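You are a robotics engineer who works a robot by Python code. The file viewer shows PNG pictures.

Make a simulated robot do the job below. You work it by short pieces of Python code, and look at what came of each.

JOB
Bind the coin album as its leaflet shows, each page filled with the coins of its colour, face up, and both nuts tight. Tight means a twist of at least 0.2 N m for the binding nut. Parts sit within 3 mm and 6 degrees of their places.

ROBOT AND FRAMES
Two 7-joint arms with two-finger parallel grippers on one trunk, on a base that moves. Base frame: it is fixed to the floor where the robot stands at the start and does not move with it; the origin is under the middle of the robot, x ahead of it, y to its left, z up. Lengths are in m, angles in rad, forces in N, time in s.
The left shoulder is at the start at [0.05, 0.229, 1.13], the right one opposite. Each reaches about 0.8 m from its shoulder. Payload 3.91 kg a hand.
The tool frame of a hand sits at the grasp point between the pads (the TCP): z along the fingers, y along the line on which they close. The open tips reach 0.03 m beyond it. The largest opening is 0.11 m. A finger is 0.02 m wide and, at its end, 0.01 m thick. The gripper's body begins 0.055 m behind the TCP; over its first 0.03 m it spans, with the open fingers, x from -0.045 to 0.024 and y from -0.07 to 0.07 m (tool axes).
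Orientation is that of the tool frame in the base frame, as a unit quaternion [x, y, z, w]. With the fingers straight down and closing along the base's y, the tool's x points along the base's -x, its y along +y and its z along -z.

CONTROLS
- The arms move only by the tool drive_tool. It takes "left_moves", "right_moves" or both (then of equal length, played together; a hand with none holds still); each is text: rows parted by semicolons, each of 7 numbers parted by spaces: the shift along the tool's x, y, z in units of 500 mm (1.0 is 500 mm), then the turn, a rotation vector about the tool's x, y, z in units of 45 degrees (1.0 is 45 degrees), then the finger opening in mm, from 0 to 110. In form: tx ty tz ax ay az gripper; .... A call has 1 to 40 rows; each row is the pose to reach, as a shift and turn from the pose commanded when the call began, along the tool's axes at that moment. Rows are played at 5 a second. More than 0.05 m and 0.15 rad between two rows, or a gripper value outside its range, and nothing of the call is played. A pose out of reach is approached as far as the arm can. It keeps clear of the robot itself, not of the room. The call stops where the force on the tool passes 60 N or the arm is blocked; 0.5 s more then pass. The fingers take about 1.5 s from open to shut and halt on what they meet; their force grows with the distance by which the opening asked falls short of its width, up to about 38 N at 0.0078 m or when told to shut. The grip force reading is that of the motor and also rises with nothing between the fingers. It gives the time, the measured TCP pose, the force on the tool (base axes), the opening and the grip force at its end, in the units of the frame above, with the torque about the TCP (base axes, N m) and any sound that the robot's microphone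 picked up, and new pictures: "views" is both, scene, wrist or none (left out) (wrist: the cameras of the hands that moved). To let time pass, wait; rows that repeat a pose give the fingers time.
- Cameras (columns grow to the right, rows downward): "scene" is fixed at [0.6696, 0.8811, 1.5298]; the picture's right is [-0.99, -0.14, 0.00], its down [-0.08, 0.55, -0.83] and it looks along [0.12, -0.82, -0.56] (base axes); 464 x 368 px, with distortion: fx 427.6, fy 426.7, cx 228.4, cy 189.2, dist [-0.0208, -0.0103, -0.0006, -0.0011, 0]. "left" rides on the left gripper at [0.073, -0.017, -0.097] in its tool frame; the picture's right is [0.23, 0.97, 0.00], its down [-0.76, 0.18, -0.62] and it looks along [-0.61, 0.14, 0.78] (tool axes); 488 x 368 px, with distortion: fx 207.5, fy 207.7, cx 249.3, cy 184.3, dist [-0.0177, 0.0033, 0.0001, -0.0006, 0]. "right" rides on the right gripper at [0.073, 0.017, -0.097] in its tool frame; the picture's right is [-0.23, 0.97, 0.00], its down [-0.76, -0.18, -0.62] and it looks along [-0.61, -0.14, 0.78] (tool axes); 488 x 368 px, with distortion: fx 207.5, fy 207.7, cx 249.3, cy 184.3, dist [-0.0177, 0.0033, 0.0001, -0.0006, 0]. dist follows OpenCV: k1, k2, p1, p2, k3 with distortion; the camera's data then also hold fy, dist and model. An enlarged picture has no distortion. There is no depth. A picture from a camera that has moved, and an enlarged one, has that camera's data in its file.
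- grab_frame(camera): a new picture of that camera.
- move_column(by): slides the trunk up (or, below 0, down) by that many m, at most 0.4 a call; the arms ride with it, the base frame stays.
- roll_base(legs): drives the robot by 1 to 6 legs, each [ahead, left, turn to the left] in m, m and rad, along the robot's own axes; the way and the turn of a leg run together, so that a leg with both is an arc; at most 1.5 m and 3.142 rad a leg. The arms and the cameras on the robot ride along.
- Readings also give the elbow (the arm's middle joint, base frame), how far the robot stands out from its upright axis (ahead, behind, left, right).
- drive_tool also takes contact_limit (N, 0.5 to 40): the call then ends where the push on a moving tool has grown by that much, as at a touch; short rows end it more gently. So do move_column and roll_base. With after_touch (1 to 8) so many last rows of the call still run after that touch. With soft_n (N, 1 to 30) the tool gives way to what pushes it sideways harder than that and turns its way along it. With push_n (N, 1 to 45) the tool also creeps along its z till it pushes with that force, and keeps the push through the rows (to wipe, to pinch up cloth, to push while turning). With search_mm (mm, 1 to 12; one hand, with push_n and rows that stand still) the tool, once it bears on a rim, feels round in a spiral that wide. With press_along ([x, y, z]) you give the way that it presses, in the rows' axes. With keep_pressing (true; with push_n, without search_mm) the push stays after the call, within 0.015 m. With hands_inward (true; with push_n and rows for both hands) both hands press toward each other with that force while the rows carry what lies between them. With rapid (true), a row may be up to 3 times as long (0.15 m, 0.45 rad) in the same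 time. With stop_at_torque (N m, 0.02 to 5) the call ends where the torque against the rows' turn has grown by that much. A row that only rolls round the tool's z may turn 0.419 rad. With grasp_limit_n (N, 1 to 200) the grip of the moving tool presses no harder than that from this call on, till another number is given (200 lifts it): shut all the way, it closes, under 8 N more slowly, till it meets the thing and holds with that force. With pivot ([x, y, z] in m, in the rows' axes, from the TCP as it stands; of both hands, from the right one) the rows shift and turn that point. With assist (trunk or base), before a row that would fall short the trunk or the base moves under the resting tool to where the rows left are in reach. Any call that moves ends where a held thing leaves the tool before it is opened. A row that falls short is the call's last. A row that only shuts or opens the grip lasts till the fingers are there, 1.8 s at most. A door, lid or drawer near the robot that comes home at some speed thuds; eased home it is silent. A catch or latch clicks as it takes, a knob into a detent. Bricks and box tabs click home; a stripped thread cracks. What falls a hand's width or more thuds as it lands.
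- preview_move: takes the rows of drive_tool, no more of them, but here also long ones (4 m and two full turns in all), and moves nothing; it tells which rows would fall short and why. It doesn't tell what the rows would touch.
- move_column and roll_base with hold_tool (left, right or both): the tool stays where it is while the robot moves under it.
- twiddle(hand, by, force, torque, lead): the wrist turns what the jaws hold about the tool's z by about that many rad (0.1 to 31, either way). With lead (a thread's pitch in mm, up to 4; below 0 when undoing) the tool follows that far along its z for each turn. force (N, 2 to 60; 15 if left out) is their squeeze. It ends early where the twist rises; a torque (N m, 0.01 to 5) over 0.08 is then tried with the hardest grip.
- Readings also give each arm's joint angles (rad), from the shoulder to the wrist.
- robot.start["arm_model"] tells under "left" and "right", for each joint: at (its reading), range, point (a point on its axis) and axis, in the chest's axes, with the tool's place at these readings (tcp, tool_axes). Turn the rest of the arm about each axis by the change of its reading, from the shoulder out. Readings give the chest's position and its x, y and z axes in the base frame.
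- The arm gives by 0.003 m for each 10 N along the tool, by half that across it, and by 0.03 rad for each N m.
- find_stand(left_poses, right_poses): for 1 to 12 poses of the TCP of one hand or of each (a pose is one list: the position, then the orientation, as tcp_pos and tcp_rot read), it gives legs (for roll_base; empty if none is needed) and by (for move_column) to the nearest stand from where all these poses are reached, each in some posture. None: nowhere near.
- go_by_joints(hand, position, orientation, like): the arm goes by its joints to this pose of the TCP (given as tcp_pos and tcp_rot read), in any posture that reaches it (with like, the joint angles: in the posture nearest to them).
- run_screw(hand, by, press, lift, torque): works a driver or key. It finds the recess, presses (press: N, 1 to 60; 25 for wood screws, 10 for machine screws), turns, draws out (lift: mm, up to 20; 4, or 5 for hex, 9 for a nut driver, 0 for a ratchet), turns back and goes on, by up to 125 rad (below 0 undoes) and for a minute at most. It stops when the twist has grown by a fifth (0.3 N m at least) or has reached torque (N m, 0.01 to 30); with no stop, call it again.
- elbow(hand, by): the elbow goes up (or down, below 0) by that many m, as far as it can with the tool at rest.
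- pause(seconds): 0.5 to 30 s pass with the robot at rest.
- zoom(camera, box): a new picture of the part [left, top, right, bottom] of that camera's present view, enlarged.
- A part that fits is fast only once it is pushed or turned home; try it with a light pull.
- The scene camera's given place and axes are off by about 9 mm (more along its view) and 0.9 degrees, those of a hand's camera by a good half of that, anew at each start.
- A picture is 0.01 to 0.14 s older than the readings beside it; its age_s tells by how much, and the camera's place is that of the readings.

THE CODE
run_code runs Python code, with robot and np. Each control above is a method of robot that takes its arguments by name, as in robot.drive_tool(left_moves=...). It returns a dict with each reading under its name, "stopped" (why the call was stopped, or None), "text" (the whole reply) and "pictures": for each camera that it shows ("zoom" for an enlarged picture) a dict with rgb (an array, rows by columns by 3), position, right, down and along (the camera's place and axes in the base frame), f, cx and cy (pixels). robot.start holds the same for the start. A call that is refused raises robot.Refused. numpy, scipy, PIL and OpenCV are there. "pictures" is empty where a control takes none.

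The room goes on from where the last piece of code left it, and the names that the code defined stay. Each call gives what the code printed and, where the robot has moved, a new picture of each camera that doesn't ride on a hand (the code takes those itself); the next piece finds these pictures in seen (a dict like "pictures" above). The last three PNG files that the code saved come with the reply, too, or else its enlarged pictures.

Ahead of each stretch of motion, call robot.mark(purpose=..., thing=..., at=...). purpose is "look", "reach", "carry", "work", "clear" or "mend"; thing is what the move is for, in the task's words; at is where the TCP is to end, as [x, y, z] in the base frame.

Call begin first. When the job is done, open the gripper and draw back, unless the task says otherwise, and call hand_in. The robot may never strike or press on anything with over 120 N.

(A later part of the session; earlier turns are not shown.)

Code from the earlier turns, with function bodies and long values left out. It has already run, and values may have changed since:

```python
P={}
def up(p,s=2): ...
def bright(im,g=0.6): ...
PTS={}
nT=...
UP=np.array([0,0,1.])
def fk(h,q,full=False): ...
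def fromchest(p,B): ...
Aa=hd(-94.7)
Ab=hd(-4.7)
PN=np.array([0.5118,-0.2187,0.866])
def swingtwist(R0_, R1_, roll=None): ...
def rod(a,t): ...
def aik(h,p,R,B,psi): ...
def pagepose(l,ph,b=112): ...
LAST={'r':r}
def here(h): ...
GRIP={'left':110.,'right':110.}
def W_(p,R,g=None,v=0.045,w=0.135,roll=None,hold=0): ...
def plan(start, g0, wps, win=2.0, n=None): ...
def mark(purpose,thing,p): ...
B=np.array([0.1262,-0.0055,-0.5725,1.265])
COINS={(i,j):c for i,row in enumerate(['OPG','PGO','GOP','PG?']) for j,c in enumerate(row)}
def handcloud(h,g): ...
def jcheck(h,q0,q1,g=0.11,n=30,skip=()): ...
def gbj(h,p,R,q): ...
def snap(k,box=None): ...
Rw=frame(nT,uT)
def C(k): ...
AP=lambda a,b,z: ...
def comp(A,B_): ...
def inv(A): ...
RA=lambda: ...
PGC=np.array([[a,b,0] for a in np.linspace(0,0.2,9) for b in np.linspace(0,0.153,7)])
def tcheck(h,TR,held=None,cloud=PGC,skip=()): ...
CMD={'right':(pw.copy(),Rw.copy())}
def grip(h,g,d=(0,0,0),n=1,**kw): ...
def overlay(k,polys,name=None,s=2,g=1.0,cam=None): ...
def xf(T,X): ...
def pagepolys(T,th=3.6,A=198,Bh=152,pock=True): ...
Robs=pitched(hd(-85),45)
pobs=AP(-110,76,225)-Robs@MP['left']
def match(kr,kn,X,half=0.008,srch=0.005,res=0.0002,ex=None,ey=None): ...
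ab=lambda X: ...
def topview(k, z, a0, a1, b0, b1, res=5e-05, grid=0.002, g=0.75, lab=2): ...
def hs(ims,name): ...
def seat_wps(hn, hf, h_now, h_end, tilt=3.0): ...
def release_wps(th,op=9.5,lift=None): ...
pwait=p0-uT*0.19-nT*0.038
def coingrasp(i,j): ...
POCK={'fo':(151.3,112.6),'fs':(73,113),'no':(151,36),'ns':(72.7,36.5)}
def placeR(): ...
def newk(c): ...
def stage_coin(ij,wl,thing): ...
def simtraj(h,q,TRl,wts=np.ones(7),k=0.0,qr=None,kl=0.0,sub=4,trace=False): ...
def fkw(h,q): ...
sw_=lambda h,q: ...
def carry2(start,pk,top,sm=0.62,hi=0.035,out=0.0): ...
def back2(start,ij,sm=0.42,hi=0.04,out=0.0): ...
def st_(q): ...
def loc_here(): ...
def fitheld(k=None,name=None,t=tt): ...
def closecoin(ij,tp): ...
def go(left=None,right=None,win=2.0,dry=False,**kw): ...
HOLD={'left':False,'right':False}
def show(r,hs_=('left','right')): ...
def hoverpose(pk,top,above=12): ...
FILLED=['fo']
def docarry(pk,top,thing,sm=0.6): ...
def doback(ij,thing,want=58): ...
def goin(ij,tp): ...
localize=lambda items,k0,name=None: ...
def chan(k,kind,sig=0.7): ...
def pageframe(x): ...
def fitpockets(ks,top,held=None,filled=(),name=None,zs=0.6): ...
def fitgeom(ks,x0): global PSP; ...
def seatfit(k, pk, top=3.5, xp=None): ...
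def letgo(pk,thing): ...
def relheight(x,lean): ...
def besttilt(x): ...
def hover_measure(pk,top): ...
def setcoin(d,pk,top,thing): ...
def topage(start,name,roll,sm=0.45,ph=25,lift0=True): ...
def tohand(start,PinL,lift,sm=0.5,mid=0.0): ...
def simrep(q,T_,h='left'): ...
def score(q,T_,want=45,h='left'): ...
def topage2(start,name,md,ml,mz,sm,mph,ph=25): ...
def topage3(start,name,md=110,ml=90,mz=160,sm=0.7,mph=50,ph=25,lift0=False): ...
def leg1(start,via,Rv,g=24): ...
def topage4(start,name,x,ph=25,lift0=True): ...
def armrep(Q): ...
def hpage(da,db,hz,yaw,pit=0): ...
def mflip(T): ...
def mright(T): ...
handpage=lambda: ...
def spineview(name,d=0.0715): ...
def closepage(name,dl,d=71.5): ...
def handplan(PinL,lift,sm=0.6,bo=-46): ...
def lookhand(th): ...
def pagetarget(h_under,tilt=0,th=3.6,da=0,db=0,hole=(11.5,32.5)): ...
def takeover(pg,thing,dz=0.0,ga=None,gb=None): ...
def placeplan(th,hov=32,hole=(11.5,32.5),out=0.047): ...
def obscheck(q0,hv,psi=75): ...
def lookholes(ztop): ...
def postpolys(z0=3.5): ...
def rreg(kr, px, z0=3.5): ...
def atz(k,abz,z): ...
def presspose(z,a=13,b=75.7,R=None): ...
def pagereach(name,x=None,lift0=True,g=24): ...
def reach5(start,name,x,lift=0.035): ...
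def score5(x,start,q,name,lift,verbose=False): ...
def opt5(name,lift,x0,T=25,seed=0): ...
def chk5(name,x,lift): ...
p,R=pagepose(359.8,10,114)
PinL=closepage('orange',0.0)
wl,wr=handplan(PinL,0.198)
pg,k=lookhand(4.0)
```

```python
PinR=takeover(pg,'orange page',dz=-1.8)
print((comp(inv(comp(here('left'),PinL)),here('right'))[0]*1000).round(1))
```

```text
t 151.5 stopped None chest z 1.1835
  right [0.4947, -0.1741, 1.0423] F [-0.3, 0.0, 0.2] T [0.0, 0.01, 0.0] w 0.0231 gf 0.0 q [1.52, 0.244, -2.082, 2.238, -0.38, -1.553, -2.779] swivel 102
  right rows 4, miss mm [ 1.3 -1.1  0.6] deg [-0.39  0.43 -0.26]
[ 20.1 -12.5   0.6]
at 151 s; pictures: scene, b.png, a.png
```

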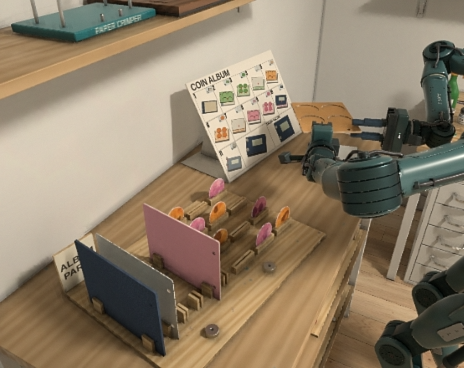

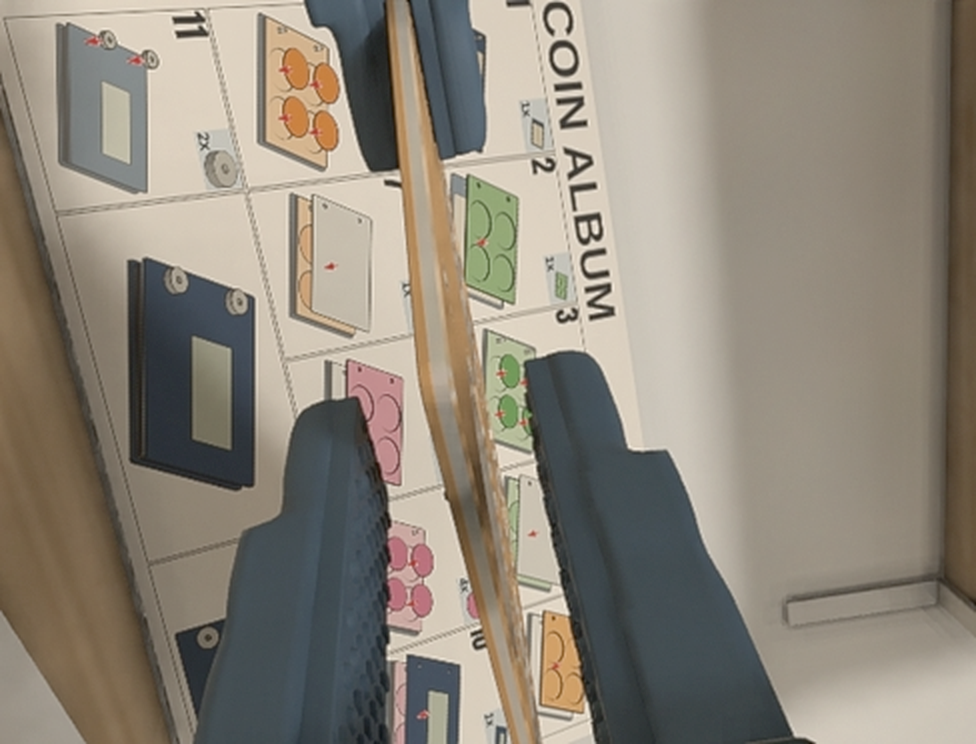

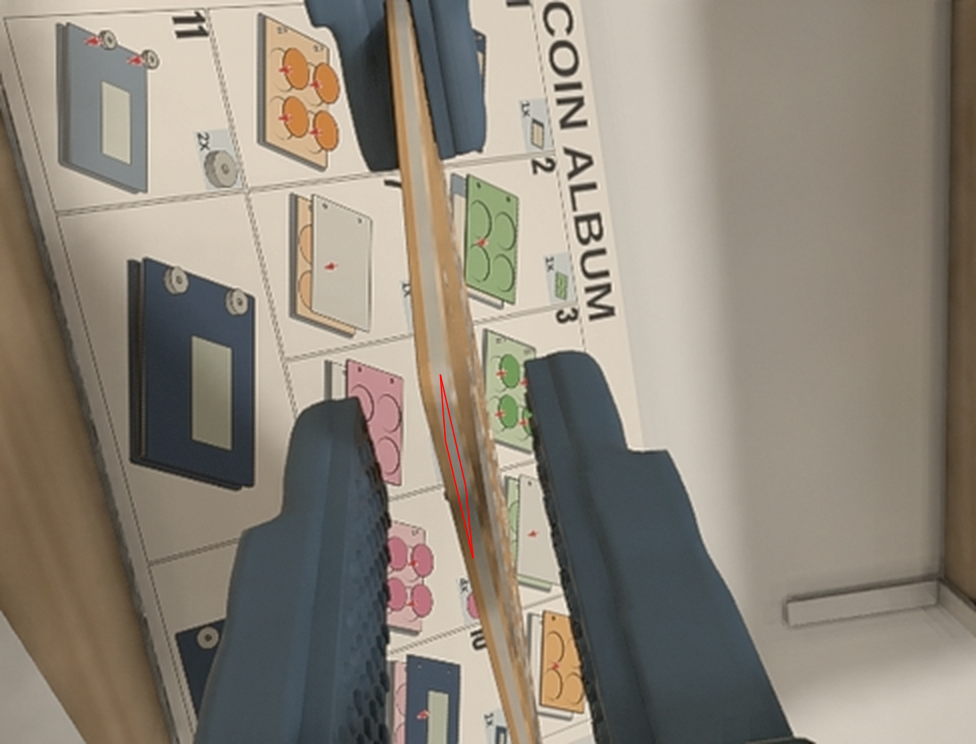

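```python
r=grip('right',0,n=3); HOLD['right']=True; GRIP['right']=4.0; print(r['left_wrist_force'],r['right_wrist_force'])
wl,wr,ql,hv=placeplan(4.0,hov=33)
def jpathchk(q0,q1,hv=None,g=0.069):
    q0=np.array(q0); jcheck('left',q0,q1,g=g)
    X=np.vstack([xf(comp(hv,PinR),PGC),hv[0]+handcloud('right',0.002)@hv[1].T]) if hv is not None else CMD['right'][0]+handcloud('right',0.026)@CMD['right'][1].T; o=[]
    for s in np.linspace(0,1,9):
        p,R=fk('left',q0+(q1-q0)*s); p=fromchest(p,B)[0]; R=rod(UP,B[2])@R
        o.append((ab(p).round().astype(int).tolist(),round(float(np.linalg.norm(X[:,None]-(p+handcloud('left',g)@R.T)[None],axis=2).min())*1000)))
    print('   ',o,'joint way %.1f'%np.abs(q1-q0).sum())
for psi,b in ((75,0),(100,0),(115,0),(85,1),(100,1)):
    q1=aik('left',pobs,Robs,B,psi)[b]; print(psi,b,q1.round(2)); jpathchk(ql,q1,hv)
for ij in [(0,0),(1,2),(2,1),(3,2)]:
    p,R=coingrasp(*ij); print(ij,[np.round(q,2).tolist() for q in aik('left',p-R[:,2]*0.045+UP*0.05,R,B,58)])
```

```text
t 152.6 stopped None chest z 1.1834
  right [0.4946, -0.1731, 1.0427] F [1.1, -0.3, 1.1] T [0.1, -0.17, 0.33] w 0.003 gf 38.0 q [1.517, 0.246, -2.08, 2.238, -0.387, -1.555, -2.773] swivel 102
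[-0.4, 0.0, -1.7] [1.1, -0.3, 1.1]
14 rows; every row is in reach
left hand (0.05, (0, 0), 12) wrist (0.065, (0, 0), 13)
right hand (0.008, 'table', 12) wrist (0.052, 'table', 13)
  held [(126, 'leaflet'), (126, 'leaflet'), (126, 'leaflet'), (126, 'leaflet'), (125, 'leaflet'), (121, 'leaflet'), (116, 'leaflet'), (112, 'leaflet'), (95, 'table'), (79, 'table'), (66, 'table'), (53, 'table'), (44, 'table'), (40, 'table')]
    swivel 110 marg 0.35(j3) q2max 1.34 q6min 0.45 [ 1.65  1.33 -2.22  2.04  0.92  0.55 -1.23]
    swivel 108 marg 0.41(j3) q2max 1.35 q6min 0.44 [ 1.56  1.34 -2.11  2.04  0.87  0.52 -1.2 ]
    swivel 97 marg 0.19(j6) q2max 0.25 q6min 1.55 [ 1.19  0.2  -2.27  1.95 -0.6  -1.79 -2.63]
    swivel 93 marg 0.19(j6) q2max 0.25 q6min 1.56 [ 1.15  0.24 -2.23  1.95 -0.64 -1.76 -2.67]
page-left [3, 5, 9, 11, 7, 27, 60, 88, 110, 122, 126, 130, 133, 135]
L [([-86.0, 123.0, 180.0], 5), ([-86.0, 123.0, 180.0], 11), ([-86.0, 123.0, 180.0], 20), ([-94.0, 122.0, 180.0], 25), ([-108.0, 121.0, 180.0], 26), ([-123.0, 119.0, 180.0], 27), ([-132.0, 118.0, 178.0], 30), ([-133.0, 118.0, 175.0], 36), ([-134.0, 118.0, 172.0], 43), ([-134.0, 118.0, 169.0], 49), ([-135.0, 118.0, 166.0], 56), ([-136.0, 118.0, 163.0], 62), ([-136.0, 118.0, 161.0], 67), ([-136.0, 118.0, 160.0], 69)]
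R [[-32.0, 8.0, 178.0], [-32.0, 8.0, 178.0], [-32.0, 8.0, 178.0], [-32.0, 8.0, 178.0], [-29.0, 7.0, 173.0], [-21.0, 3.0, 158.0], [-8.0, -3.0, 134.0], [4.0, -10.0, 111.0], [14.0, -14.0, 90.0], [18.0, -16.0, 74.0], [19.0, -15.0, 61.0], [19.0, -14.0, 48.0], [19.0, -14.0, 39.0], [19.0, -14.0, 35.0]]
75 0 [ 0.79  1.06 -0.98  2.26 -2.05  0.92  0.19]
left hand (0.05, (0, 0), np.float64(0.0)) arm (0.065, (0, 0), np.float64(0.0)) dev 0.105 len 0.32
    [([-136, 118, 160], 135), ([-115, 64, 171], 126), ([-106, 15, 169], 94), ([-106, -23, 155], 57), ([-108, -42, 134], 34), ([-108, -42, 112], 39), ([-103, -21, 95], 13), ([-96, 15, 91], 40), ([-90, 63, 104], 79)] joint way 7.3
100 0 [ 1.64  1.11 -1.95  2.26 -2.09  0.57  0.47]
left hand (0.042, 'table', np.float64(0.7)) arm (0.065, (0, 0), np.float64(0.0)) dev 0.070 len 0.24
    [([-136, 118, 160], 135), ([-121, 71, 158], 123), ([-116, 33, 146], 102), ([-118, 7, 128], 77), ([-121, -3, 107], 51), ([-123, 1, 90], 33), ([-119, 17, 82], 41), ([-108, 40, 86], 65), ([-90, 63, 104], 79)] joint way 5.5
115 0 [ 2.02  0.97 -2.4   2.26 -2.25  0.37  0.77]
left hand (0.033, 'table', np.float64(0.63)) arm (0.065, (0, 0), np.float64(0.0)) dev 0.059 len 0.23
    [([-136, 118, 160], 135), ([-120, 70, 150], 118), ([-116, 34, 131], 100), ([-119, 14, 109], 72), ([-123, 10, 89], 47), ([-124, 20, 77], 46), ([-120, 36, 75], 63), ([-108, 53, 85], 76), ([-90, 63, 104], 79)] joint way 6.5
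85 1 [ 1.1   1.13 -1.34  2.26  1.09 -0.78 -2.85]
left hand (0.05, (0, 0), np.float64(0.0)) arm (0.065, (0, 0), np.float64(0.0)) dev 0.025 len 0.11
    [([-136, 118, 160], 135), ([-119, 115, 150], 118), ([-106, 111, 141], 105), ([-95, 105, 132], 96), ([-87, 98, 124], 91), ([-83, 90, 117], 88), ([-82, 81, 112], 82), ([-84, 72, 108], 78), ([-90, 62, 104], 80)] joint way 5.0
100 1 [ 1.64  1.11 -1.95  2.26  1.05 -0.57 -2.67]
left hand (0.05, (0, 0), np.float64(0.0)) arm (0.065, (0, 0), np.float64(0.0)) dev 0.019 len 0.10
    [([-136, 118, 160], 135), ([-122, 114, 152], 120), ([-110, 109, 143], 109), ([-100, 103, 135], 101), ([-93, 95, 127], 96), ([-88, 87, 120], 93), ([-86, 79, 114], 88), ([-87, 71, 109], 81), ([-90, 62, 104], 80)] joint way 3.4
(0, 0) [[-0.39, 0.9, 0.4, 2.51, -2.52, 1.3, 0.61], [-0.39, 0.9, 0.4, 2.51, 0.63, -1.3, -2.53]]
(1, 2) [[-0.35, 0.98, 0.62, 1.96, -2.11, 1.08, 0.1], [-0.35, 0.98, 0.62, 1.96, 1.03, -1.08, -3.04]]
(2, 1) [[0.12, 1.02, 0.07, 1.93, -2.34, 1.12, 0.38], [0.12, 1.02, 0.07, 1.93, 0.8, -1.12, -2.77]]
(3, 2) [[0.47, 1.05, -0.17, 1.47, -2.14, 0.99, 0.08], [0.47, 1.05, -0.17, 1.47, 1.0, -0.99, -3.06]]
at 153 s; pictures: scene
```

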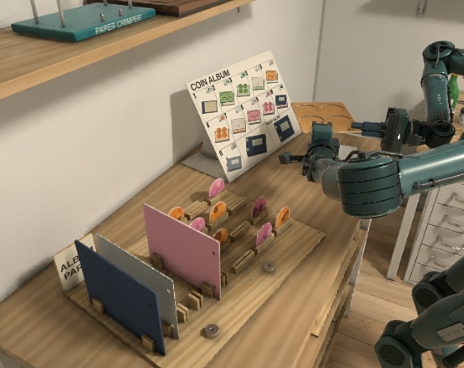

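```python
for psi,b in ((100,1),(85,1),(100,0),(90,0)):
    q0=aik('left',pobs,Robs,B,psi)[b]; print('from',psi,b)
    for ij in [(1,2),(2,1),(3,2)]:
        p,R=coingrasp(*ij); q1=aik('left',p-R[:,2]*0.045+UP*0.05,R,B,58)[0]; print(ij,end=' '); jcheck('left',q0,q1,g=0.069)
```

```text
from 100 1
(1, 2) left hand (0.037, 'pink', np.float64(1.0)) arm (0.087, 'pink', np.float64(1.0)) dev 0.199 len 0.68
(2, 1) left hand (0.048, (1, 2), np.float64(1.0)) arm (0.108, (0, 1), np.float64(1.0)) dev 0.183 len 0.60
(3, 2) left hand (0.036, 'pink', np.float64(1.0)) arm (0.072, 'pink', np.float64(1.0)) dev 0.206 len 0.65
from 85 1
(1, 2) left hand (0.037, 'pink', np.float64(1.0)) arm (0.087, 'pink', np.float64(1.0)) dev 0.207 len 0.63
(2, 1) left hand (0.048, (1, 2), np.float64(1.0)) arm (0.108, (0, 1), np.float64(1.0)) dev 0.196 len 0.58
(3, 2) left hand (0.036, 'pink', np.float64(1.0)) arm (0.072, 'pink', np.float64(1.0)) dev 0.209 len 0.62
from 100 0
(1, 2) left hand (0.037, 'pink', np.float64(1.0)) arm (0.087, 'pink', np.float64(1.0)) dev 0.099 len 0.49
(2, 1) left hand (0.048, (1, 2), np.float64(1.0)) arm (0.108, (0, 1), np.float64(1.0)) dev 0.088 len 0.39
(3, 2) left hand (0.036, 'pink', np.float64(1.0)) arm (0.072, 'pink', np.float64(1.0)) dev 0.115 len 0.50
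from 90 0
(1, 2) left hand (0.037, 'pink', np.float64(1.0)) arm (0.087, 'pink', np.float64(1.0)) dev 0.084 len 0.45
(2, 1) left hand (0.048, (1, 2), np.float64(1.0)) arm (0.108, (0, 1), np.float64(1.0)) dev 0.070 len 0.36
(3, 2) left hand (0.036, 'pink', np.float64(1.0)) arm (0.072, 'pink', np.float64(1.0)) dev 0.092 len 0.47
at 153 s; pictures: none, as the robot has not moved
```

```python
p0,R0_=CMD['left']; p1=p0-R0_[:,2]*0.047
f,_,_=swingtwist(R0_,Robs)
for s,db,dz in ((0,0,-20),(0,30,-10),(0.2,20,-20),(0.35,0,-20),(0.5,-10,-30),(0.7,-20,-40),(1,0,0)):
    p2=p1-R0_[:,2]*0.004+UP*dz/1000+Ab*db/1000 if s<1 else pobs
    w_=[W_(p0,R0_,26,hold=2),W_(p1,R0_,26,v=0.022),W_(p2,f(s),69,hold=5)]
    q=simtraj('left',LAST['r']['left_joint angles'],plan(CMD['left'],2,w_),sub=2); print('==',s,db,dz,q.round(2))
    if s<1:
        for psi in (100,):
            jpathchk(q,aik('left',pobs,Robs,B,psi)[0],hv)
```

```text
== 0 0 -20 [ 1.65  1.33 -2.22  2.04  0.92  0.55 -1.23]
left hand (0.042, 'table', np.float64(0.7)) arm (0.065, (0, 0), np.float64(0.0)) dev 0.070 len 0.24
    [([-136, 118, 160], 135), ([-121, 71, 158], 123), ([-116, 33, 146], 102), ([-118, 7, 128], 77), ([-121, -3, 107], 51), ([-123, 1, 90], 33), ([-119, 17, 82], 41), ([-108, 40, 86], 65), ([-90, 63, 104], 79)] joint way 5.5
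== 0 30 -10 [ 1.71  1.29 -2.23  1.95  0.85  0.57 -1.1 ]
left hand (0.042, 'table', np.float64(0.7)) arm (0.061, (0, 0), np.float64(0.0)) dev 0.051 len 0.24
    [([-136, 148, 170], 141), ([-121, 98, 162], 126), ([-115, 58, 146], 113), ([-117, 30, 126], 96), ([-120, 17, 105], 64), ([-122, 18, 89], 47), ([-118, 30, 82], 54), ([-107, 46, 86], 71), ([-90, 63, 104], 79)] joint way 5.4
== 0.2 20 -20 [ 1.79  1.33 -2.26  2.02  0.68  0.38 -1.23]
left hand (0.051, (0, 0), np.float64(0.0)) arm (0.076, (0, 0), np.float64(0.0)) dev 0.042 len 0.19
    [([-136, 138, 160], 139), ([-122, 100, 156], 126), ([-115, 67, 146], 116), ([-113, 43, 131], 102), ([-114, 29, 114], 73), ([-115, 26, 100], 56), ([-112, 33, 92], 58), ([-104, 47, 92], 72), ([-90, 63, 104], 79)] joint way 5.6
== 0.35 0 -20 [ 1.95  1.35 -2.37  2.13  0.45  0.21 -1.22]
left hand (0.065, (0, 0), np.float64(0.0)) arm (0.098, (0, 0), np.float64(0.0)) dev 0.043 len 0.16
    [([-136, 118, 160], 145), ([-124, 90, 159], 133), ([-116, 65, 151], 123), ([-113, 45, 139], 101), ([-112, 32, 125], 77), ([-111, 29, 111], 61), ([-108, 34, 101], 60), ([-102, 46, 98], 72), ([-90, 63, 104], 79)] joint way 5.7
== 0.5 -10 -30 [ 2.15  1.3  -2.57  2.17  0.27  0.12 -1.23]
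left hand (0.069, (0, 0), np.float64(0.0)) arm (0.108, (0, 0), np.float64(0.0)) dev 0.042 len 0.15
    [([-135, 108, 152], 146), ([-123, 85, 152], 134), ([-116, 62, 147], 116), ([-112, 44, 138], 95), ([-110, 33, 126], 74), ([-109, 29, 114], 60), ([-106, 34, 104], 60), ([-100, 46, 100], 72), ([-90, 63, 104], 79)] joint way 5.9
== 0.7 -20 -40 [ 2.68  1.21 -2.57  2.38 -0.06  0.01 -1.13]
left hand (0.083, 'table', np.float64(1.0)) arm (0.143, (0, 0), np.float64(1.0)) dev 0.035 len 0.25
    [([-90, 51, 337], 236), ([-83, 40, 311], 206), ([-80, 31, 282], 174), ([-79, 25, 249], 141), ([-81, 24, 216], 111), ([-83, 27, 184], 88), ([-86, 35, 154], 77), ([-88, 47, 127], 78), ([-90, 63, 104], 79)] joint way 6.1
== 1 0 0 [ 2.19  0.84 -2.57  2.26  0.55 -0.25 -1.93]
at 153 s; pictures: none, as the robot has not moved
```

```python
def handoff(th,thing,hov=33,hole=(11.5,32.5),s=0.2,db=20,dz=-20,run=True):
    p0,R0_=CMD['left']; p1=p0-R0_[:,2]*0.047; f,_,_=swingtwist(R0_,Robs); p2=p1-R0_[:,2]*0.004+UP*dz/1000+Ab*db/1000
    wl=[W_(p0,R0_,26,hold=2),W_(p1,R0_,26,v=0.022),W_(p2,f(s),69,hold=5)]
    hv=comp(pagetarget(hov,th=th,hole=hole),inv(PinR)); q0,Q0=CMD['right']
    wr=[W_(q0,Q0,hold=4.8),W_(hv[0]+UP*0.05-nT*0.003,hv[1],v=0.03),W_(*hv,v=0.014)]
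    TR=go(left=wl,right=wr,dry=True)
    gp=[round(float(np.min(np.linalg.norm(xf(comp(b[:2],PinR),PGC)[:,None]-(a[0]+handcloud('left',a[2]/1000)@a[1].T)[None],axis=2)))*1000) for a,b in zip(TR['left'],TR['right'])]; print('page-left',gp)
    assert min(gp[3:])>=7
    if run:
        mark('carry',thing,hv[0]); r=go(left=wl,right=wr)
        k=newk('r'); snap(k+'a',[195,20,330,200]); bright(up(P[k+'a']),0.75).save('b.png')
    return hv
hv=handoff(4.0,'orange page')
q1=aik('left',pobs,Robs,B,95)[0]; jpathchk(LAST['r']['left_joint angles'],q1,hv)
```

```text
15 rows; every row is in reach
page-left [3, 5, 8, 12, 12, 10, 32, 60, 86, 109, 122, 128, 133, 137, 139]
t 157.0 stopped None chest z 1.1798
  left [0.6267, -0.08, 1.0234] F [-0.4, 0.4, 0.7] T [-0.01, 0.01, 0.01] w 0.0683 gf 0.2 q [1.731, 1.337, -2.192, 2.028, 0.628, 0.36, -1.199] swivel 107
  right [0.4681, -0.2226, 0.8983] F [0.0, 0.3, -0.1] T [0.08, 0.06, 0.01] w 0.003 gf 38.0 q [1.18, 0.209, -2.255, 1.946, -0.595, -1.789, -2.649] swivel 96
  left rows 15, miss mm [-0.   1.2 -0.9] deg [ 0.13 -0.26 -0.24]
  right rows 15, miss mm [-0.5  0.3  0.6] deg [-0.2   0.51 -0.52]
left hand (0.051, (0, 0), np.float64(0.0)) arm (0.076, (0, 0), np.float64(0.0)) dev 0.046 len 0.20
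    [([-135, 135, 159], 138), ([-121, 98, 158], 126), ([-113, 64, 149], 116), ([-111, 39, 135], 100), ([-111, 24, 119], 72), ([-112, 20, 104], 52), ([-109, 28, 95], 52), ([-102, 43, 94], 68), ([-90, 63, 104], 79)] joint way 5.7
at 157 s; pictures: scene, b.png
```

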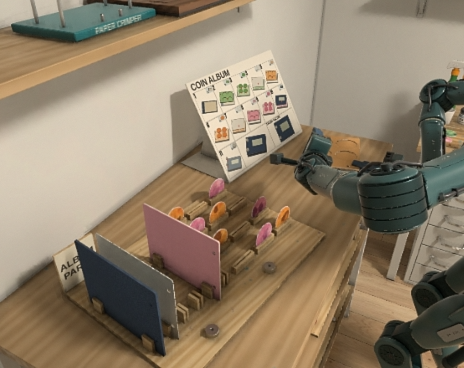

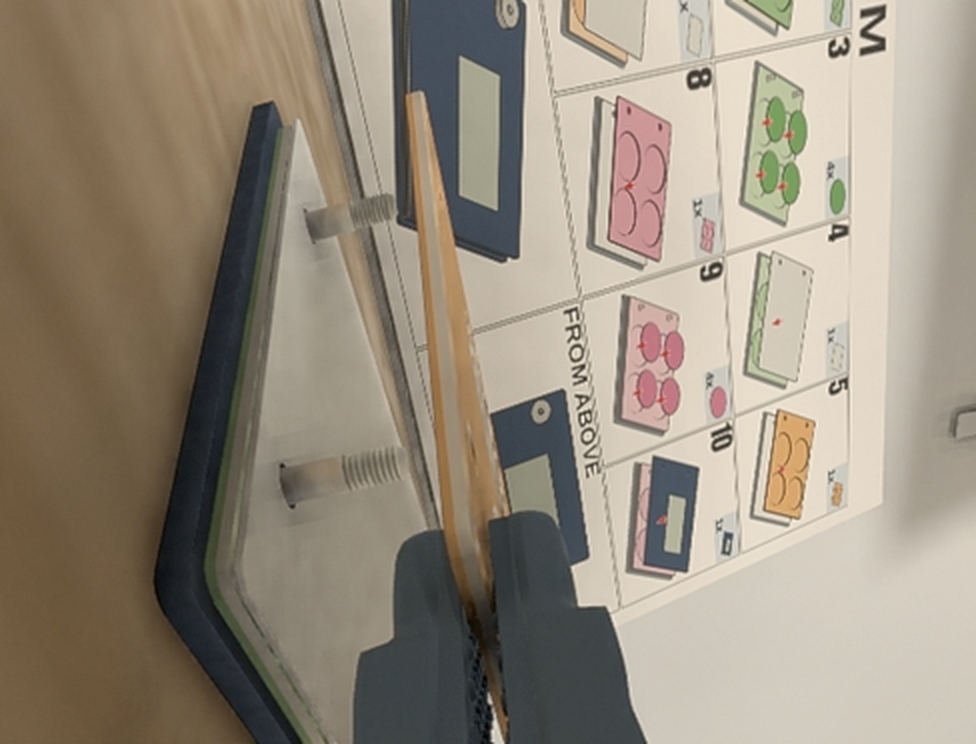

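```python
mark('look','orange page holes and posts',pobs)
r=gbj('left',pobs,Robs,q1); CMD['left']=(pobs,Robs)
k,kr=lookholes(34)
for t in ('tie_cf','tie_cn'):
    for half in (0.004,):
        a_,b_,sc,d=match('l6a',k+'a',PTS[t],half=half); print(t,half,round(sc,2),(RA().T@d*1000).round(2))
overlay(k+'a',postpolys(5),'b.png',g=0.75)
bright(up(P[kr+'a']),0.75).save('a.png')
hs([topview(k+'c',35,0,24,18,44),topview(k+'b',35,0,24,108,134),topview(k+'c',5,0,16,18,44),topview(k+'b',5,0,16,108,134)],'c.png')
```

```text
t 160.9 stopped None chest z 1.1814
  left [0.5497, -0.1202, 0.9695] F [-0.3, 0.6, 0.8] T [-0.02, 0.03, 0.02] w 0.0683 gf 0.0 q [1.403, 1.133, -1.684, 2.26, -2.077, 0.661, 0.394] swivel 93
  miss mm [ 0.8 -0.2  0.3] deg [-0.18  0.02  0.12] like [ 1.47  1.13 -1.75  2.26 -2.07  0.64  0.4 ]
tie_cf 0.004 0.94 [-0.05 -0.78  0.  ]
tie_cn 0.004 0.86 [-0.4  -0.65  0.  ]
at 161 s; pictures: scene, b.png, a.png, c.png
```

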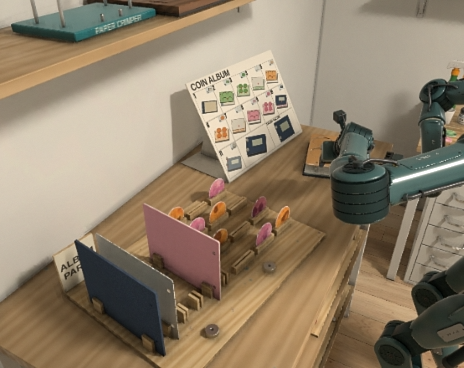

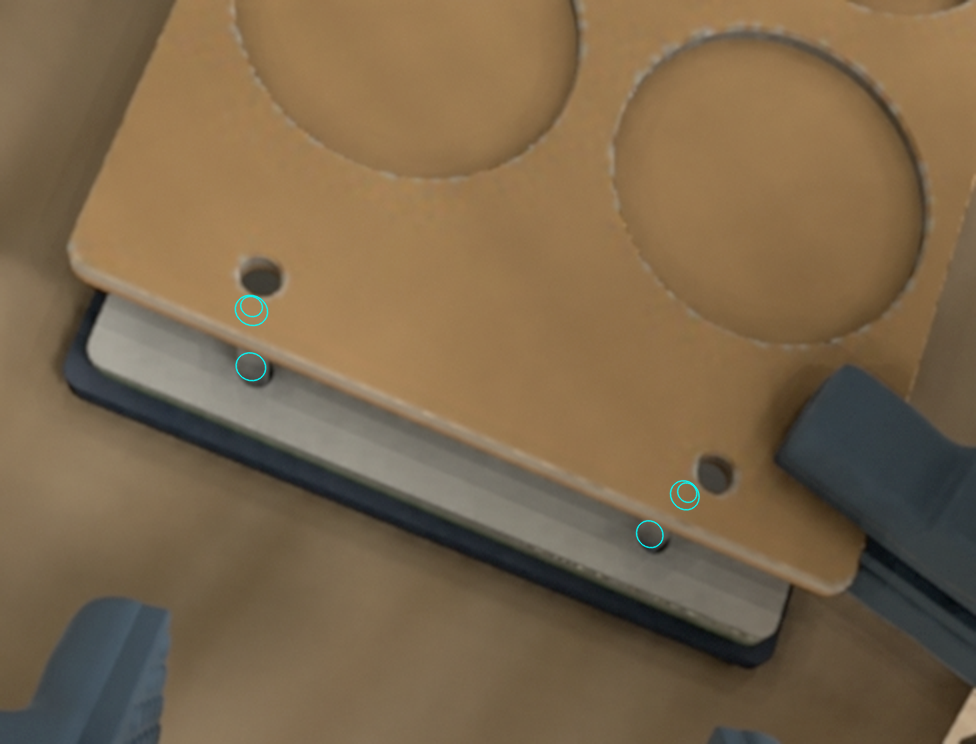

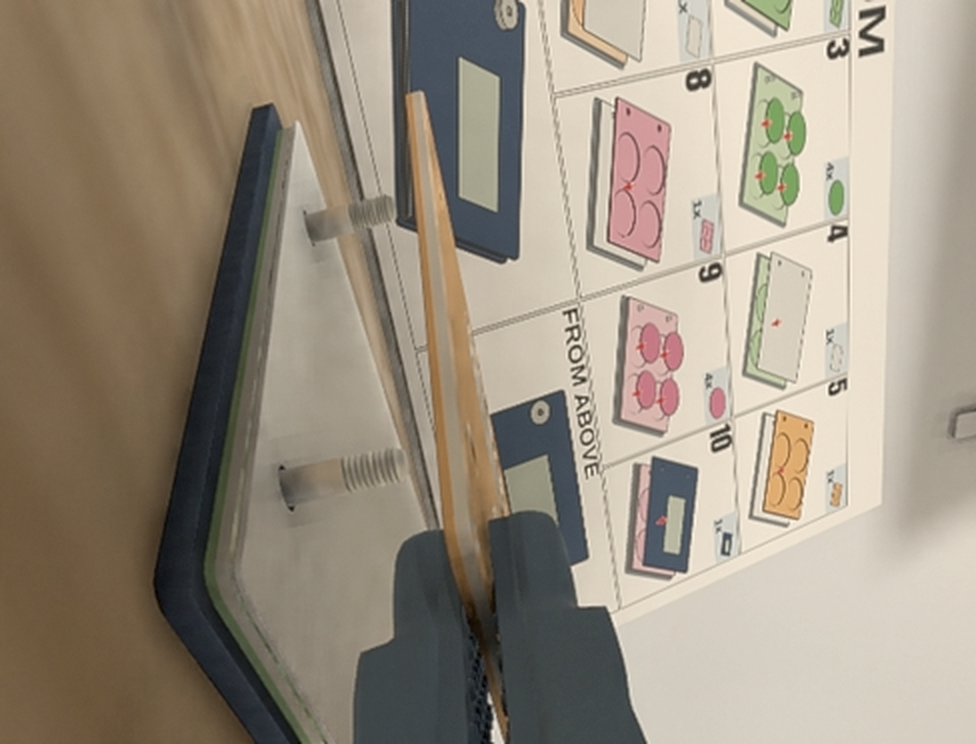

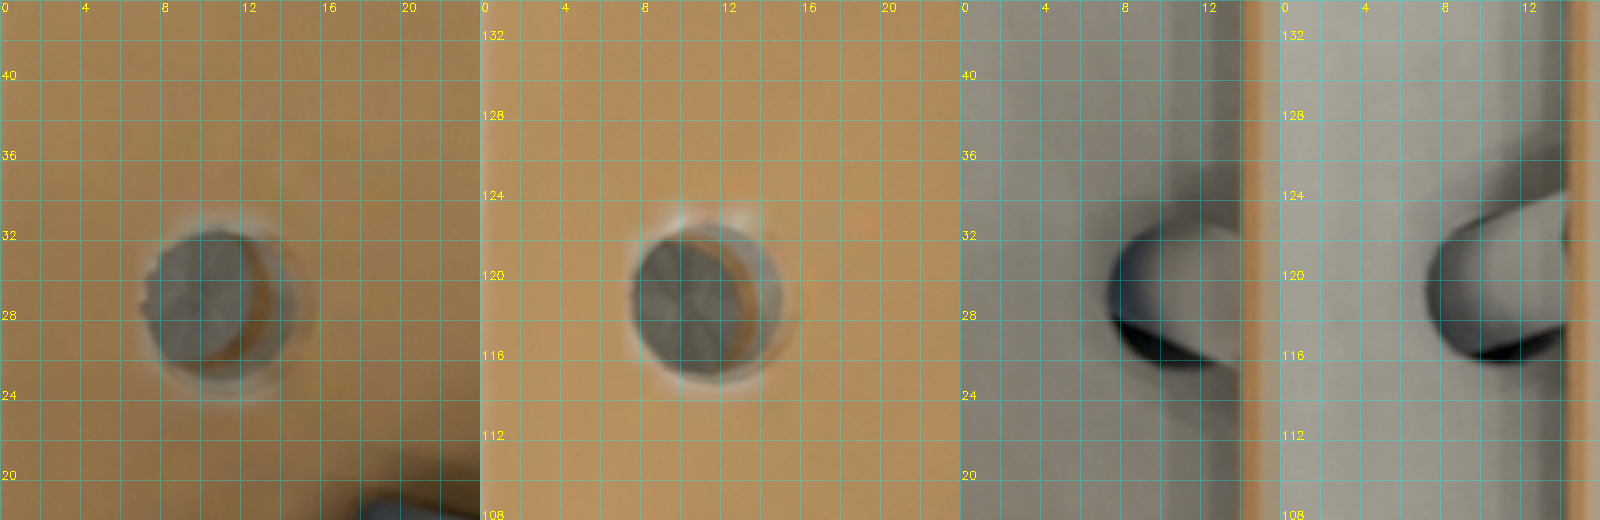

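```python
pg=rreg(kr+'a',[(406,465),(287,488),(394,209),(310,227)],z0=5.0)
Hh=[ab(x) for x in xf(pg,np.array([[0.0115,0.0325,0.0019],[0.0115,0.1225,0.0019]]))]; print(np.round(Hh,1))
hn=atz(k+'c',(11.0,28.8,35),Hh[0][2]); hf=atz(k+'b',(11.3,119.1,35),Hh[1][2]); print(hn.round(2),hf.round(2),np.linalg.norm(hn-hf).round(2))
ring=lambda c,r_=3.8,col=(0,255,0):(np.array([AP(*(np.array(c)+[r_*np.cos(x),r_*np.sin(x),0])) for x in np.linspace(0,6.3,25)]),col)
im=overlay(kr+'a',pagepolys(pg,3.8,200,155,pock=False)[:2]+postpolys(5)+[ring(hn+[0.5,0.7,0])],'a.png',g=0.75)
```

```text
reg [ 1.9 -0.9  0. ] [-0.   -0.04 -0.07] res [ 0.  -1.5 -0.1  0.7  0.7 -1.5 -0.7  2.4]
[[ 10.1  31.5  36.5]
 [ 11.  121.5  35.6]]
[10.07 29.19 36.45] [ 10.9  118.97  35.61] 89.78
at 161 s; pictures: a.png
```

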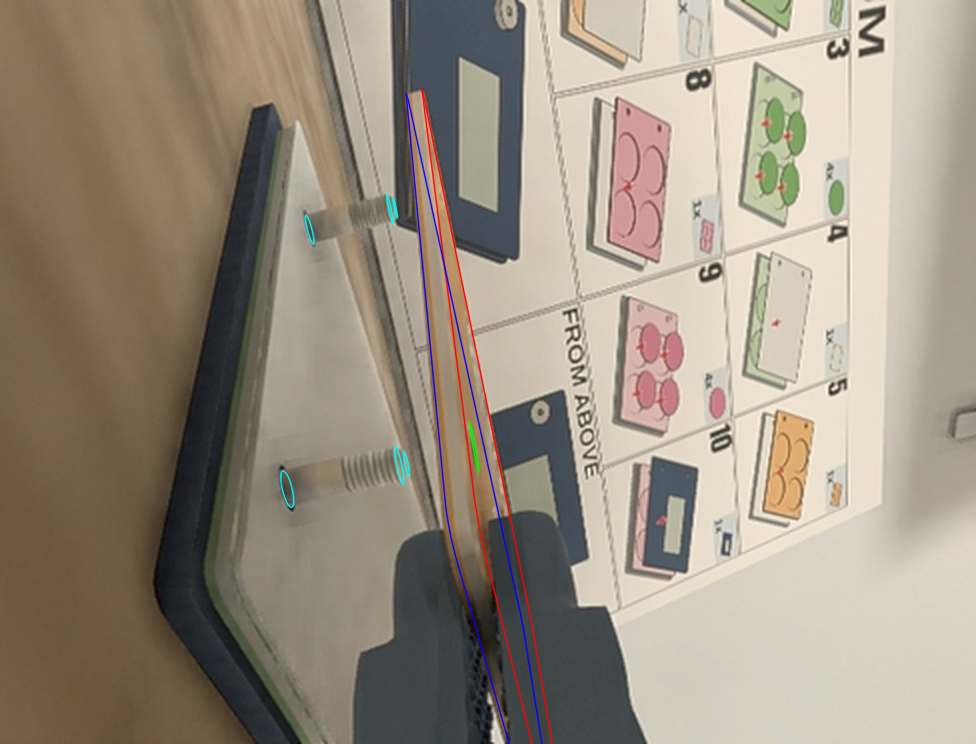

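```python
wr,T2=seat_wps((10.8,29.8),(11.4,119.7),32.4,16.7,tilt=3)
mark('carry','orange page',T2[0]); r=go(right=wr,win=1,contact_limit=6)
k,kr=lookholes(16); bright(up(P[kr+'a']),0.75).save('a.png')
```

```text
corr [0.4  0.92] 0.38
t 162.5 stopped None chest z 1.1814
  right [0.469, -0.2228, 0.8837] F [-0.6, 0.6, 0.0] T [0.04, 0.0, -0.02] w 0.003 gf 38.0 q [1.168, 0.213, -2.257, 1.925, -0.564, -1.745, -2.632] swivel 96
  right rows 6, miss mm [ 0.6  0.2 -0. ] deg [-0.03  0.37 -0.47]
at 162 s; pictures: scene, b.png, a.png
```

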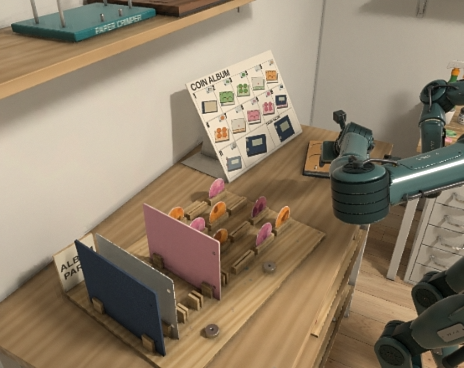

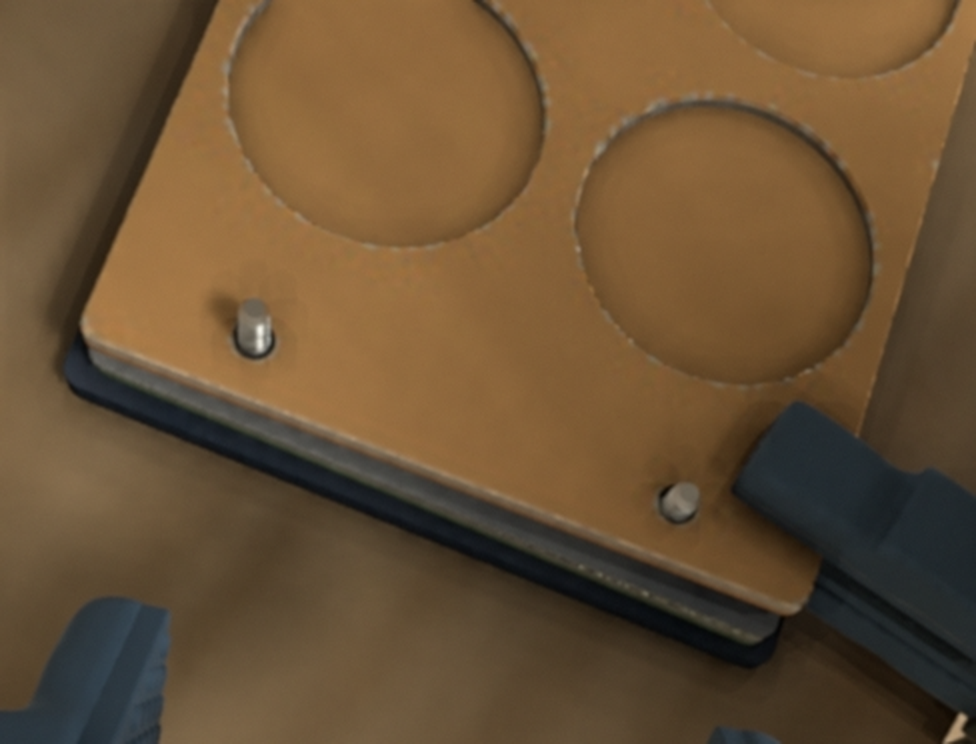

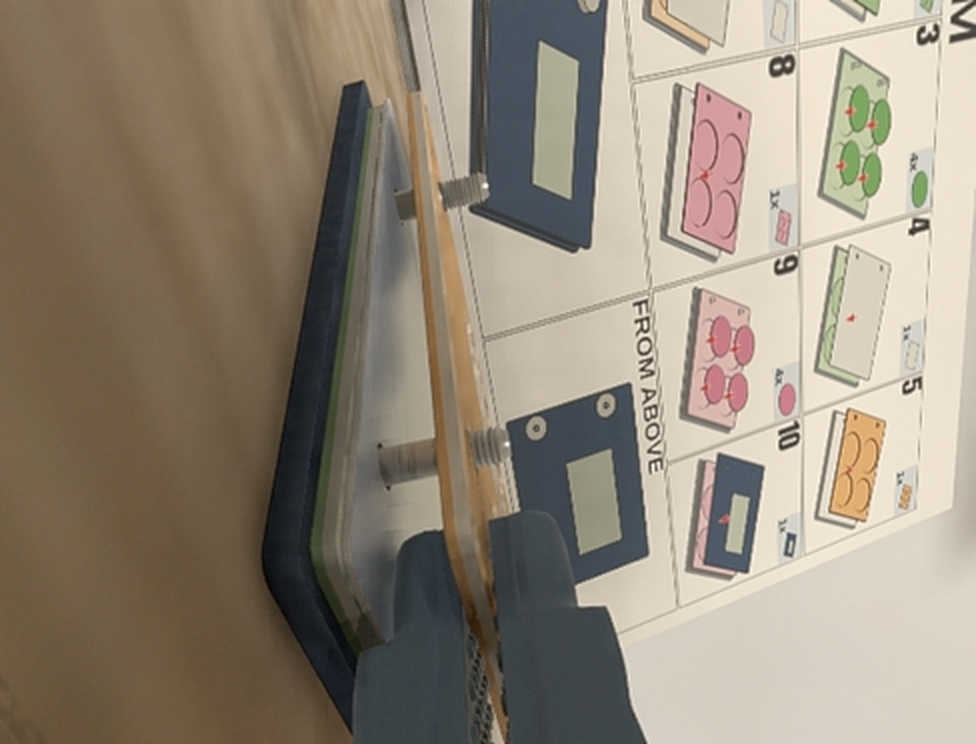

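```python
def release_wait(th,thing,op=None):
    wr,p2=release_wps(th,op=th+6 if op is None else op,lift=0.0025); R0_=CMD['right'][1]
    wr+=[W_(p2-nT*0.025+UP*0.008,R0_,th+8,v=0.02),W_(pwait,Rw,26)]
    TR=go(right=wr,win=1,dry=True); tcheck('right',TR['right']); simrep(LAST['r']['right_joint angles'],TR['right'],'right')
    mark('clear',thing,pwait); return go(right=wr,win=1)
r=release_wait(3.6,'orange page')
k=newk('l'); snap(k+'a',[170,20,350,160]); up(P[k+'a']).save('b.png'); snap(k+'b',[185,50,265,110]); snap(k+'c',[255,85,335,145]); hs([np.array(up(P[k+'b'],1)),np.array(up(P[k+'c'],1))],'a.png')
```

```text
15 rows; every row is in reach
right hand (0.008, 'table', 0) wrist (0.048, 'table', 0)
    swivel 127 marg 0.00(j3) q2max 0.82 q6min 1.56 [ 1.44  0.82 -2.57  2.19 -0.94 -1.56 -2.4 ]
    swivel 118 marg 0.18(j3) q2max 0.94 q6min 1.43 [ 1.29  0.94 -2.39  2.19 -1.01 -1.43 -2.49]
t 166.4 stopped None chest z 1.1799
  right [0.3661, -0.3933, 0.9213] F [-0.1, -0.6, -0.4] T [0.0, 0.02, 0.0] w 0.0257 gf 0.1 q [1.15, 1.019, -2.206, 2.203, -1.037, -1.335, -2.566] swivel 111
  right rows 15, miss mm [-1.5  1.3  1.1] deg [-0.16  0.61 -0.44]
at 166 s; pictures: scene, b.png, a.png
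```

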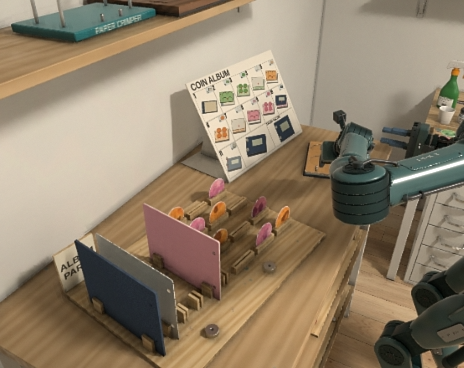

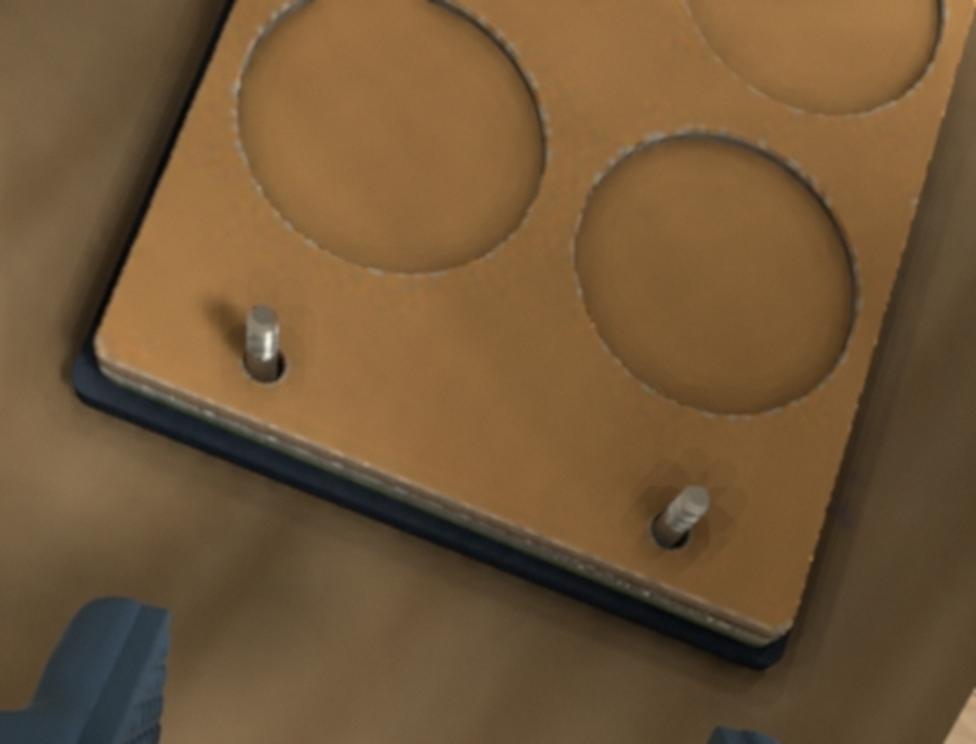

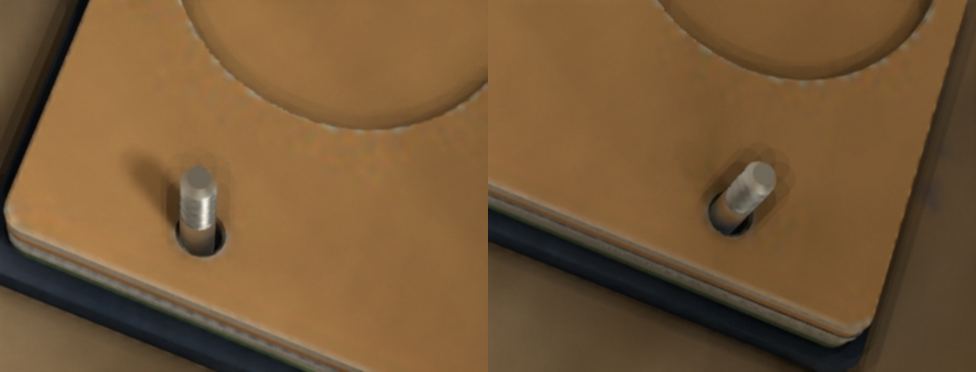

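```python
for t in ('tie_cf','tie_cn'):
    a_,b_,sc,d=match('l6a',k+'a',PTS[t],half=0.004); print(t,round(sc,2),(RA().T@d*1000).round(2))
print(COINS.keys(),FILLED,POCK)
FILLED=[]
overlay(k+'a',postpolys(8.5)+[ring((POCK[x][0],POCK[x][1],8.5),33,(255,0,0)) for x in POCK],'a.png')
ij=(2,1); p,R=coingrasp(*ij); pj=p-R[:,2]*0.045+UP*0.05; q1=aik('left',pj,R,B,58)[0]; jcheck('left',np.array(LAST['r']['left_joint angles']),q1,g=0.069)
```

```text
tie_cf 0.93 [-1.55 -2.97  0.  ]
tie_cn 0.87 [-0.4  -2.54  0.  ]
dict_keys([(0, 0), (0, 1), (1, 0), (1, 2), (2, 1), (2, 2), (3, 0), (3, 2)]) ['fo', 'fs', 'no', 'ns'] {'fo': (151.3, 112.6), 'fs': (73, 113), 'no': (151, 36), 'ns': (72.7, 36.5)}
left hand (0.048, (1, 2), np.float64(1.0)) arm (0.108, (0, 1), np.float64(1.0)) dev 0.076 len 0.37
at 166 s; pictures: a.png
```

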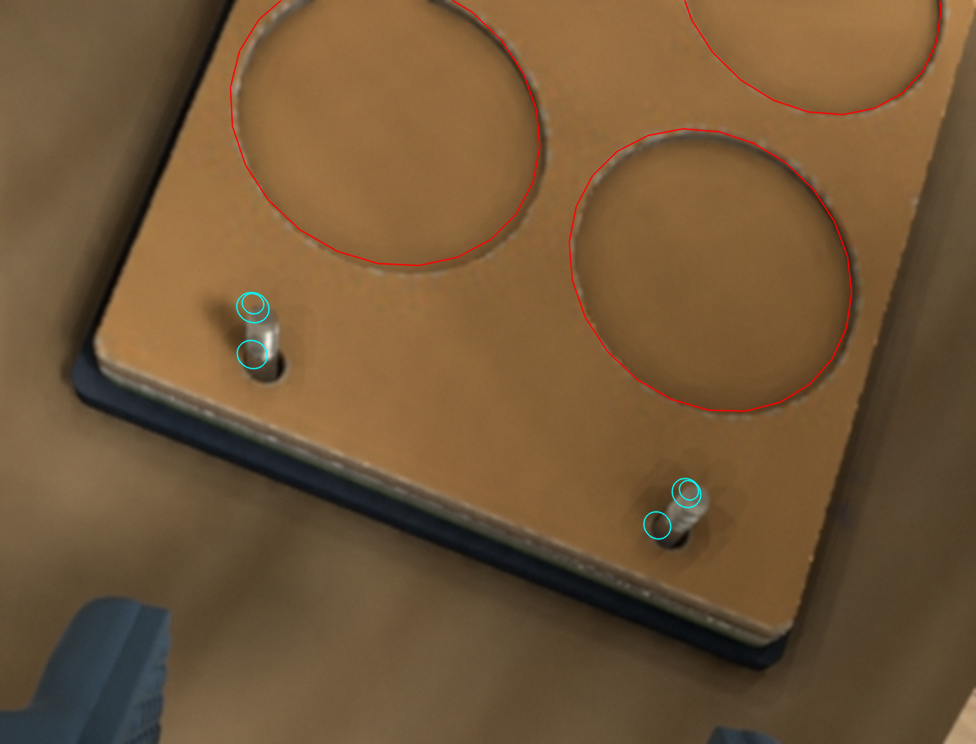

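```python
import linecache
ringab=ring
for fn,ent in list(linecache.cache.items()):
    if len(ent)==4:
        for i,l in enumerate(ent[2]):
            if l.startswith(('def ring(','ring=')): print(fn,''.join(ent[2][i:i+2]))
ks=[x for x in P if x.startswith('l') and x.endswith('a')][-4:]; print(ks)
for X in (AP(-40,130,-5.3),AP(-45,60,-5.3),AP(-30,10,-5.3),AP(20,185,-5.3)):
    a_,b_,sc,d=match(ks[-2],ks[-1],X,half=0.014); print(round(sc,2),(RA().T@d*1000).round(2),(b_-a_).round(1))
for t in ('tie_cf','tie_cn'):
    a_,b_,sc,d=match(ks[-2],ks[-1],PTS[t],half=0.004); print(t,round(sc,2),(RA().T@d*1000).round(2),(b_-a_).round(1))
print([ab(C(x)['position']).round(1) for x in ks])
```

```text
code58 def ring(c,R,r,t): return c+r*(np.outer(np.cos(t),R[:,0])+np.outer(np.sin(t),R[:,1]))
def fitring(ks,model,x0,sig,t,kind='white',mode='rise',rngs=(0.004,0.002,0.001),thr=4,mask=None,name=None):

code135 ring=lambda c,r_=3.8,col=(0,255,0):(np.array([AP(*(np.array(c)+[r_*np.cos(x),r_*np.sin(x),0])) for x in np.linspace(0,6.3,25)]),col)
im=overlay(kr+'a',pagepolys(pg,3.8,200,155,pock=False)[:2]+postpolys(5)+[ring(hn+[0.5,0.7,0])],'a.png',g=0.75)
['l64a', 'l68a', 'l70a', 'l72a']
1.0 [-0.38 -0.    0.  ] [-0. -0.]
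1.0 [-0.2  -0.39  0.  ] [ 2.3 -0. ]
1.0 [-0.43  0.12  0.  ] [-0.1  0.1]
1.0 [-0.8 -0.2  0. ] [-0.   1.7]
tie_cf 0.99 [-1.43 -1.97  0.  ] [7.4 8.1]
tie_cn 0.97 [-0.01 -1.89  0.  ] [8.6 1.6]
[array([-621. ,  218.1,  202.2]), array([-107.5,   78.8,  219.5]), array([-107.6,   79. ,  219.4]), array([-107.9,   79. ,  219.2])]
at 166 s; pictures: none, as the robot has not moved
```

```python
def ring(c,R,r,t): return c+r*(np.outer(np.cos(t),R[:,0])+np.outer(np.sin(t),R[:,1]))
def movealbum(da,db,yaw,about_=(0,80)):
    global PN,Aa,Ab
    c=AP(*about_,0); M=rod(UP,np.radians(yaw)); d=(Aa*da+Ab*db)/1000; f=lambda X:c+M@(X-c)+d
    for t in ('post_near_top','post_far_top'): PTS[t]=f(PTS[t])
    PN=f(PN); Aa=M@Aa; Ab=M@Ab
movealbum(-0.3,-1.85,0.5)
overlay(k+'a',postpolys(8.5)+[ringab((POCK[x][0],POCK[x][1],8.5),33,(255,0,0)) for x in POCK],'b.png')
xp=fitpockets([k+'a'],8.3,None,[],name='c.png')
mark('reach','orange coin',coingrasp(*ij)[0]); r=gbj('left',pj,R,q1); CMD['left']=(pj,R)
tp=loc_here()
```

```text
pockets [111.54  74.05   8.83  -0.11  33.47  -0.1   -0.08] n 166 med 0.24
t 169.9 stopped None chest z 1.1797
  left [0.7943, 0.0899, 0.9944] F [0.1, -0.4, 1.1] T [0.01, 0.02, -0.03] w 0.0683 gf 0.0 q [0.112, 1.04, 0.066, 1.929, -2.334, 1.108, 0.387] swivel 59
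  miss mm [1.3 2.4 0.1] deg [-0.01 -0.21 -0.01] like [ 0.12  1.02  0.07  1.93 -2.34  1.12  0.38]
loc [ 0.5 -0.7  0.2] [ 0.01  0.39 -0.02] n 454 med 0.36 inl 448
true-cmd [1.  1.6 0.3] [-0.29 -0.27 -0.05]
at 170 s; pictures: scene, b.png, c.png, a.png
```

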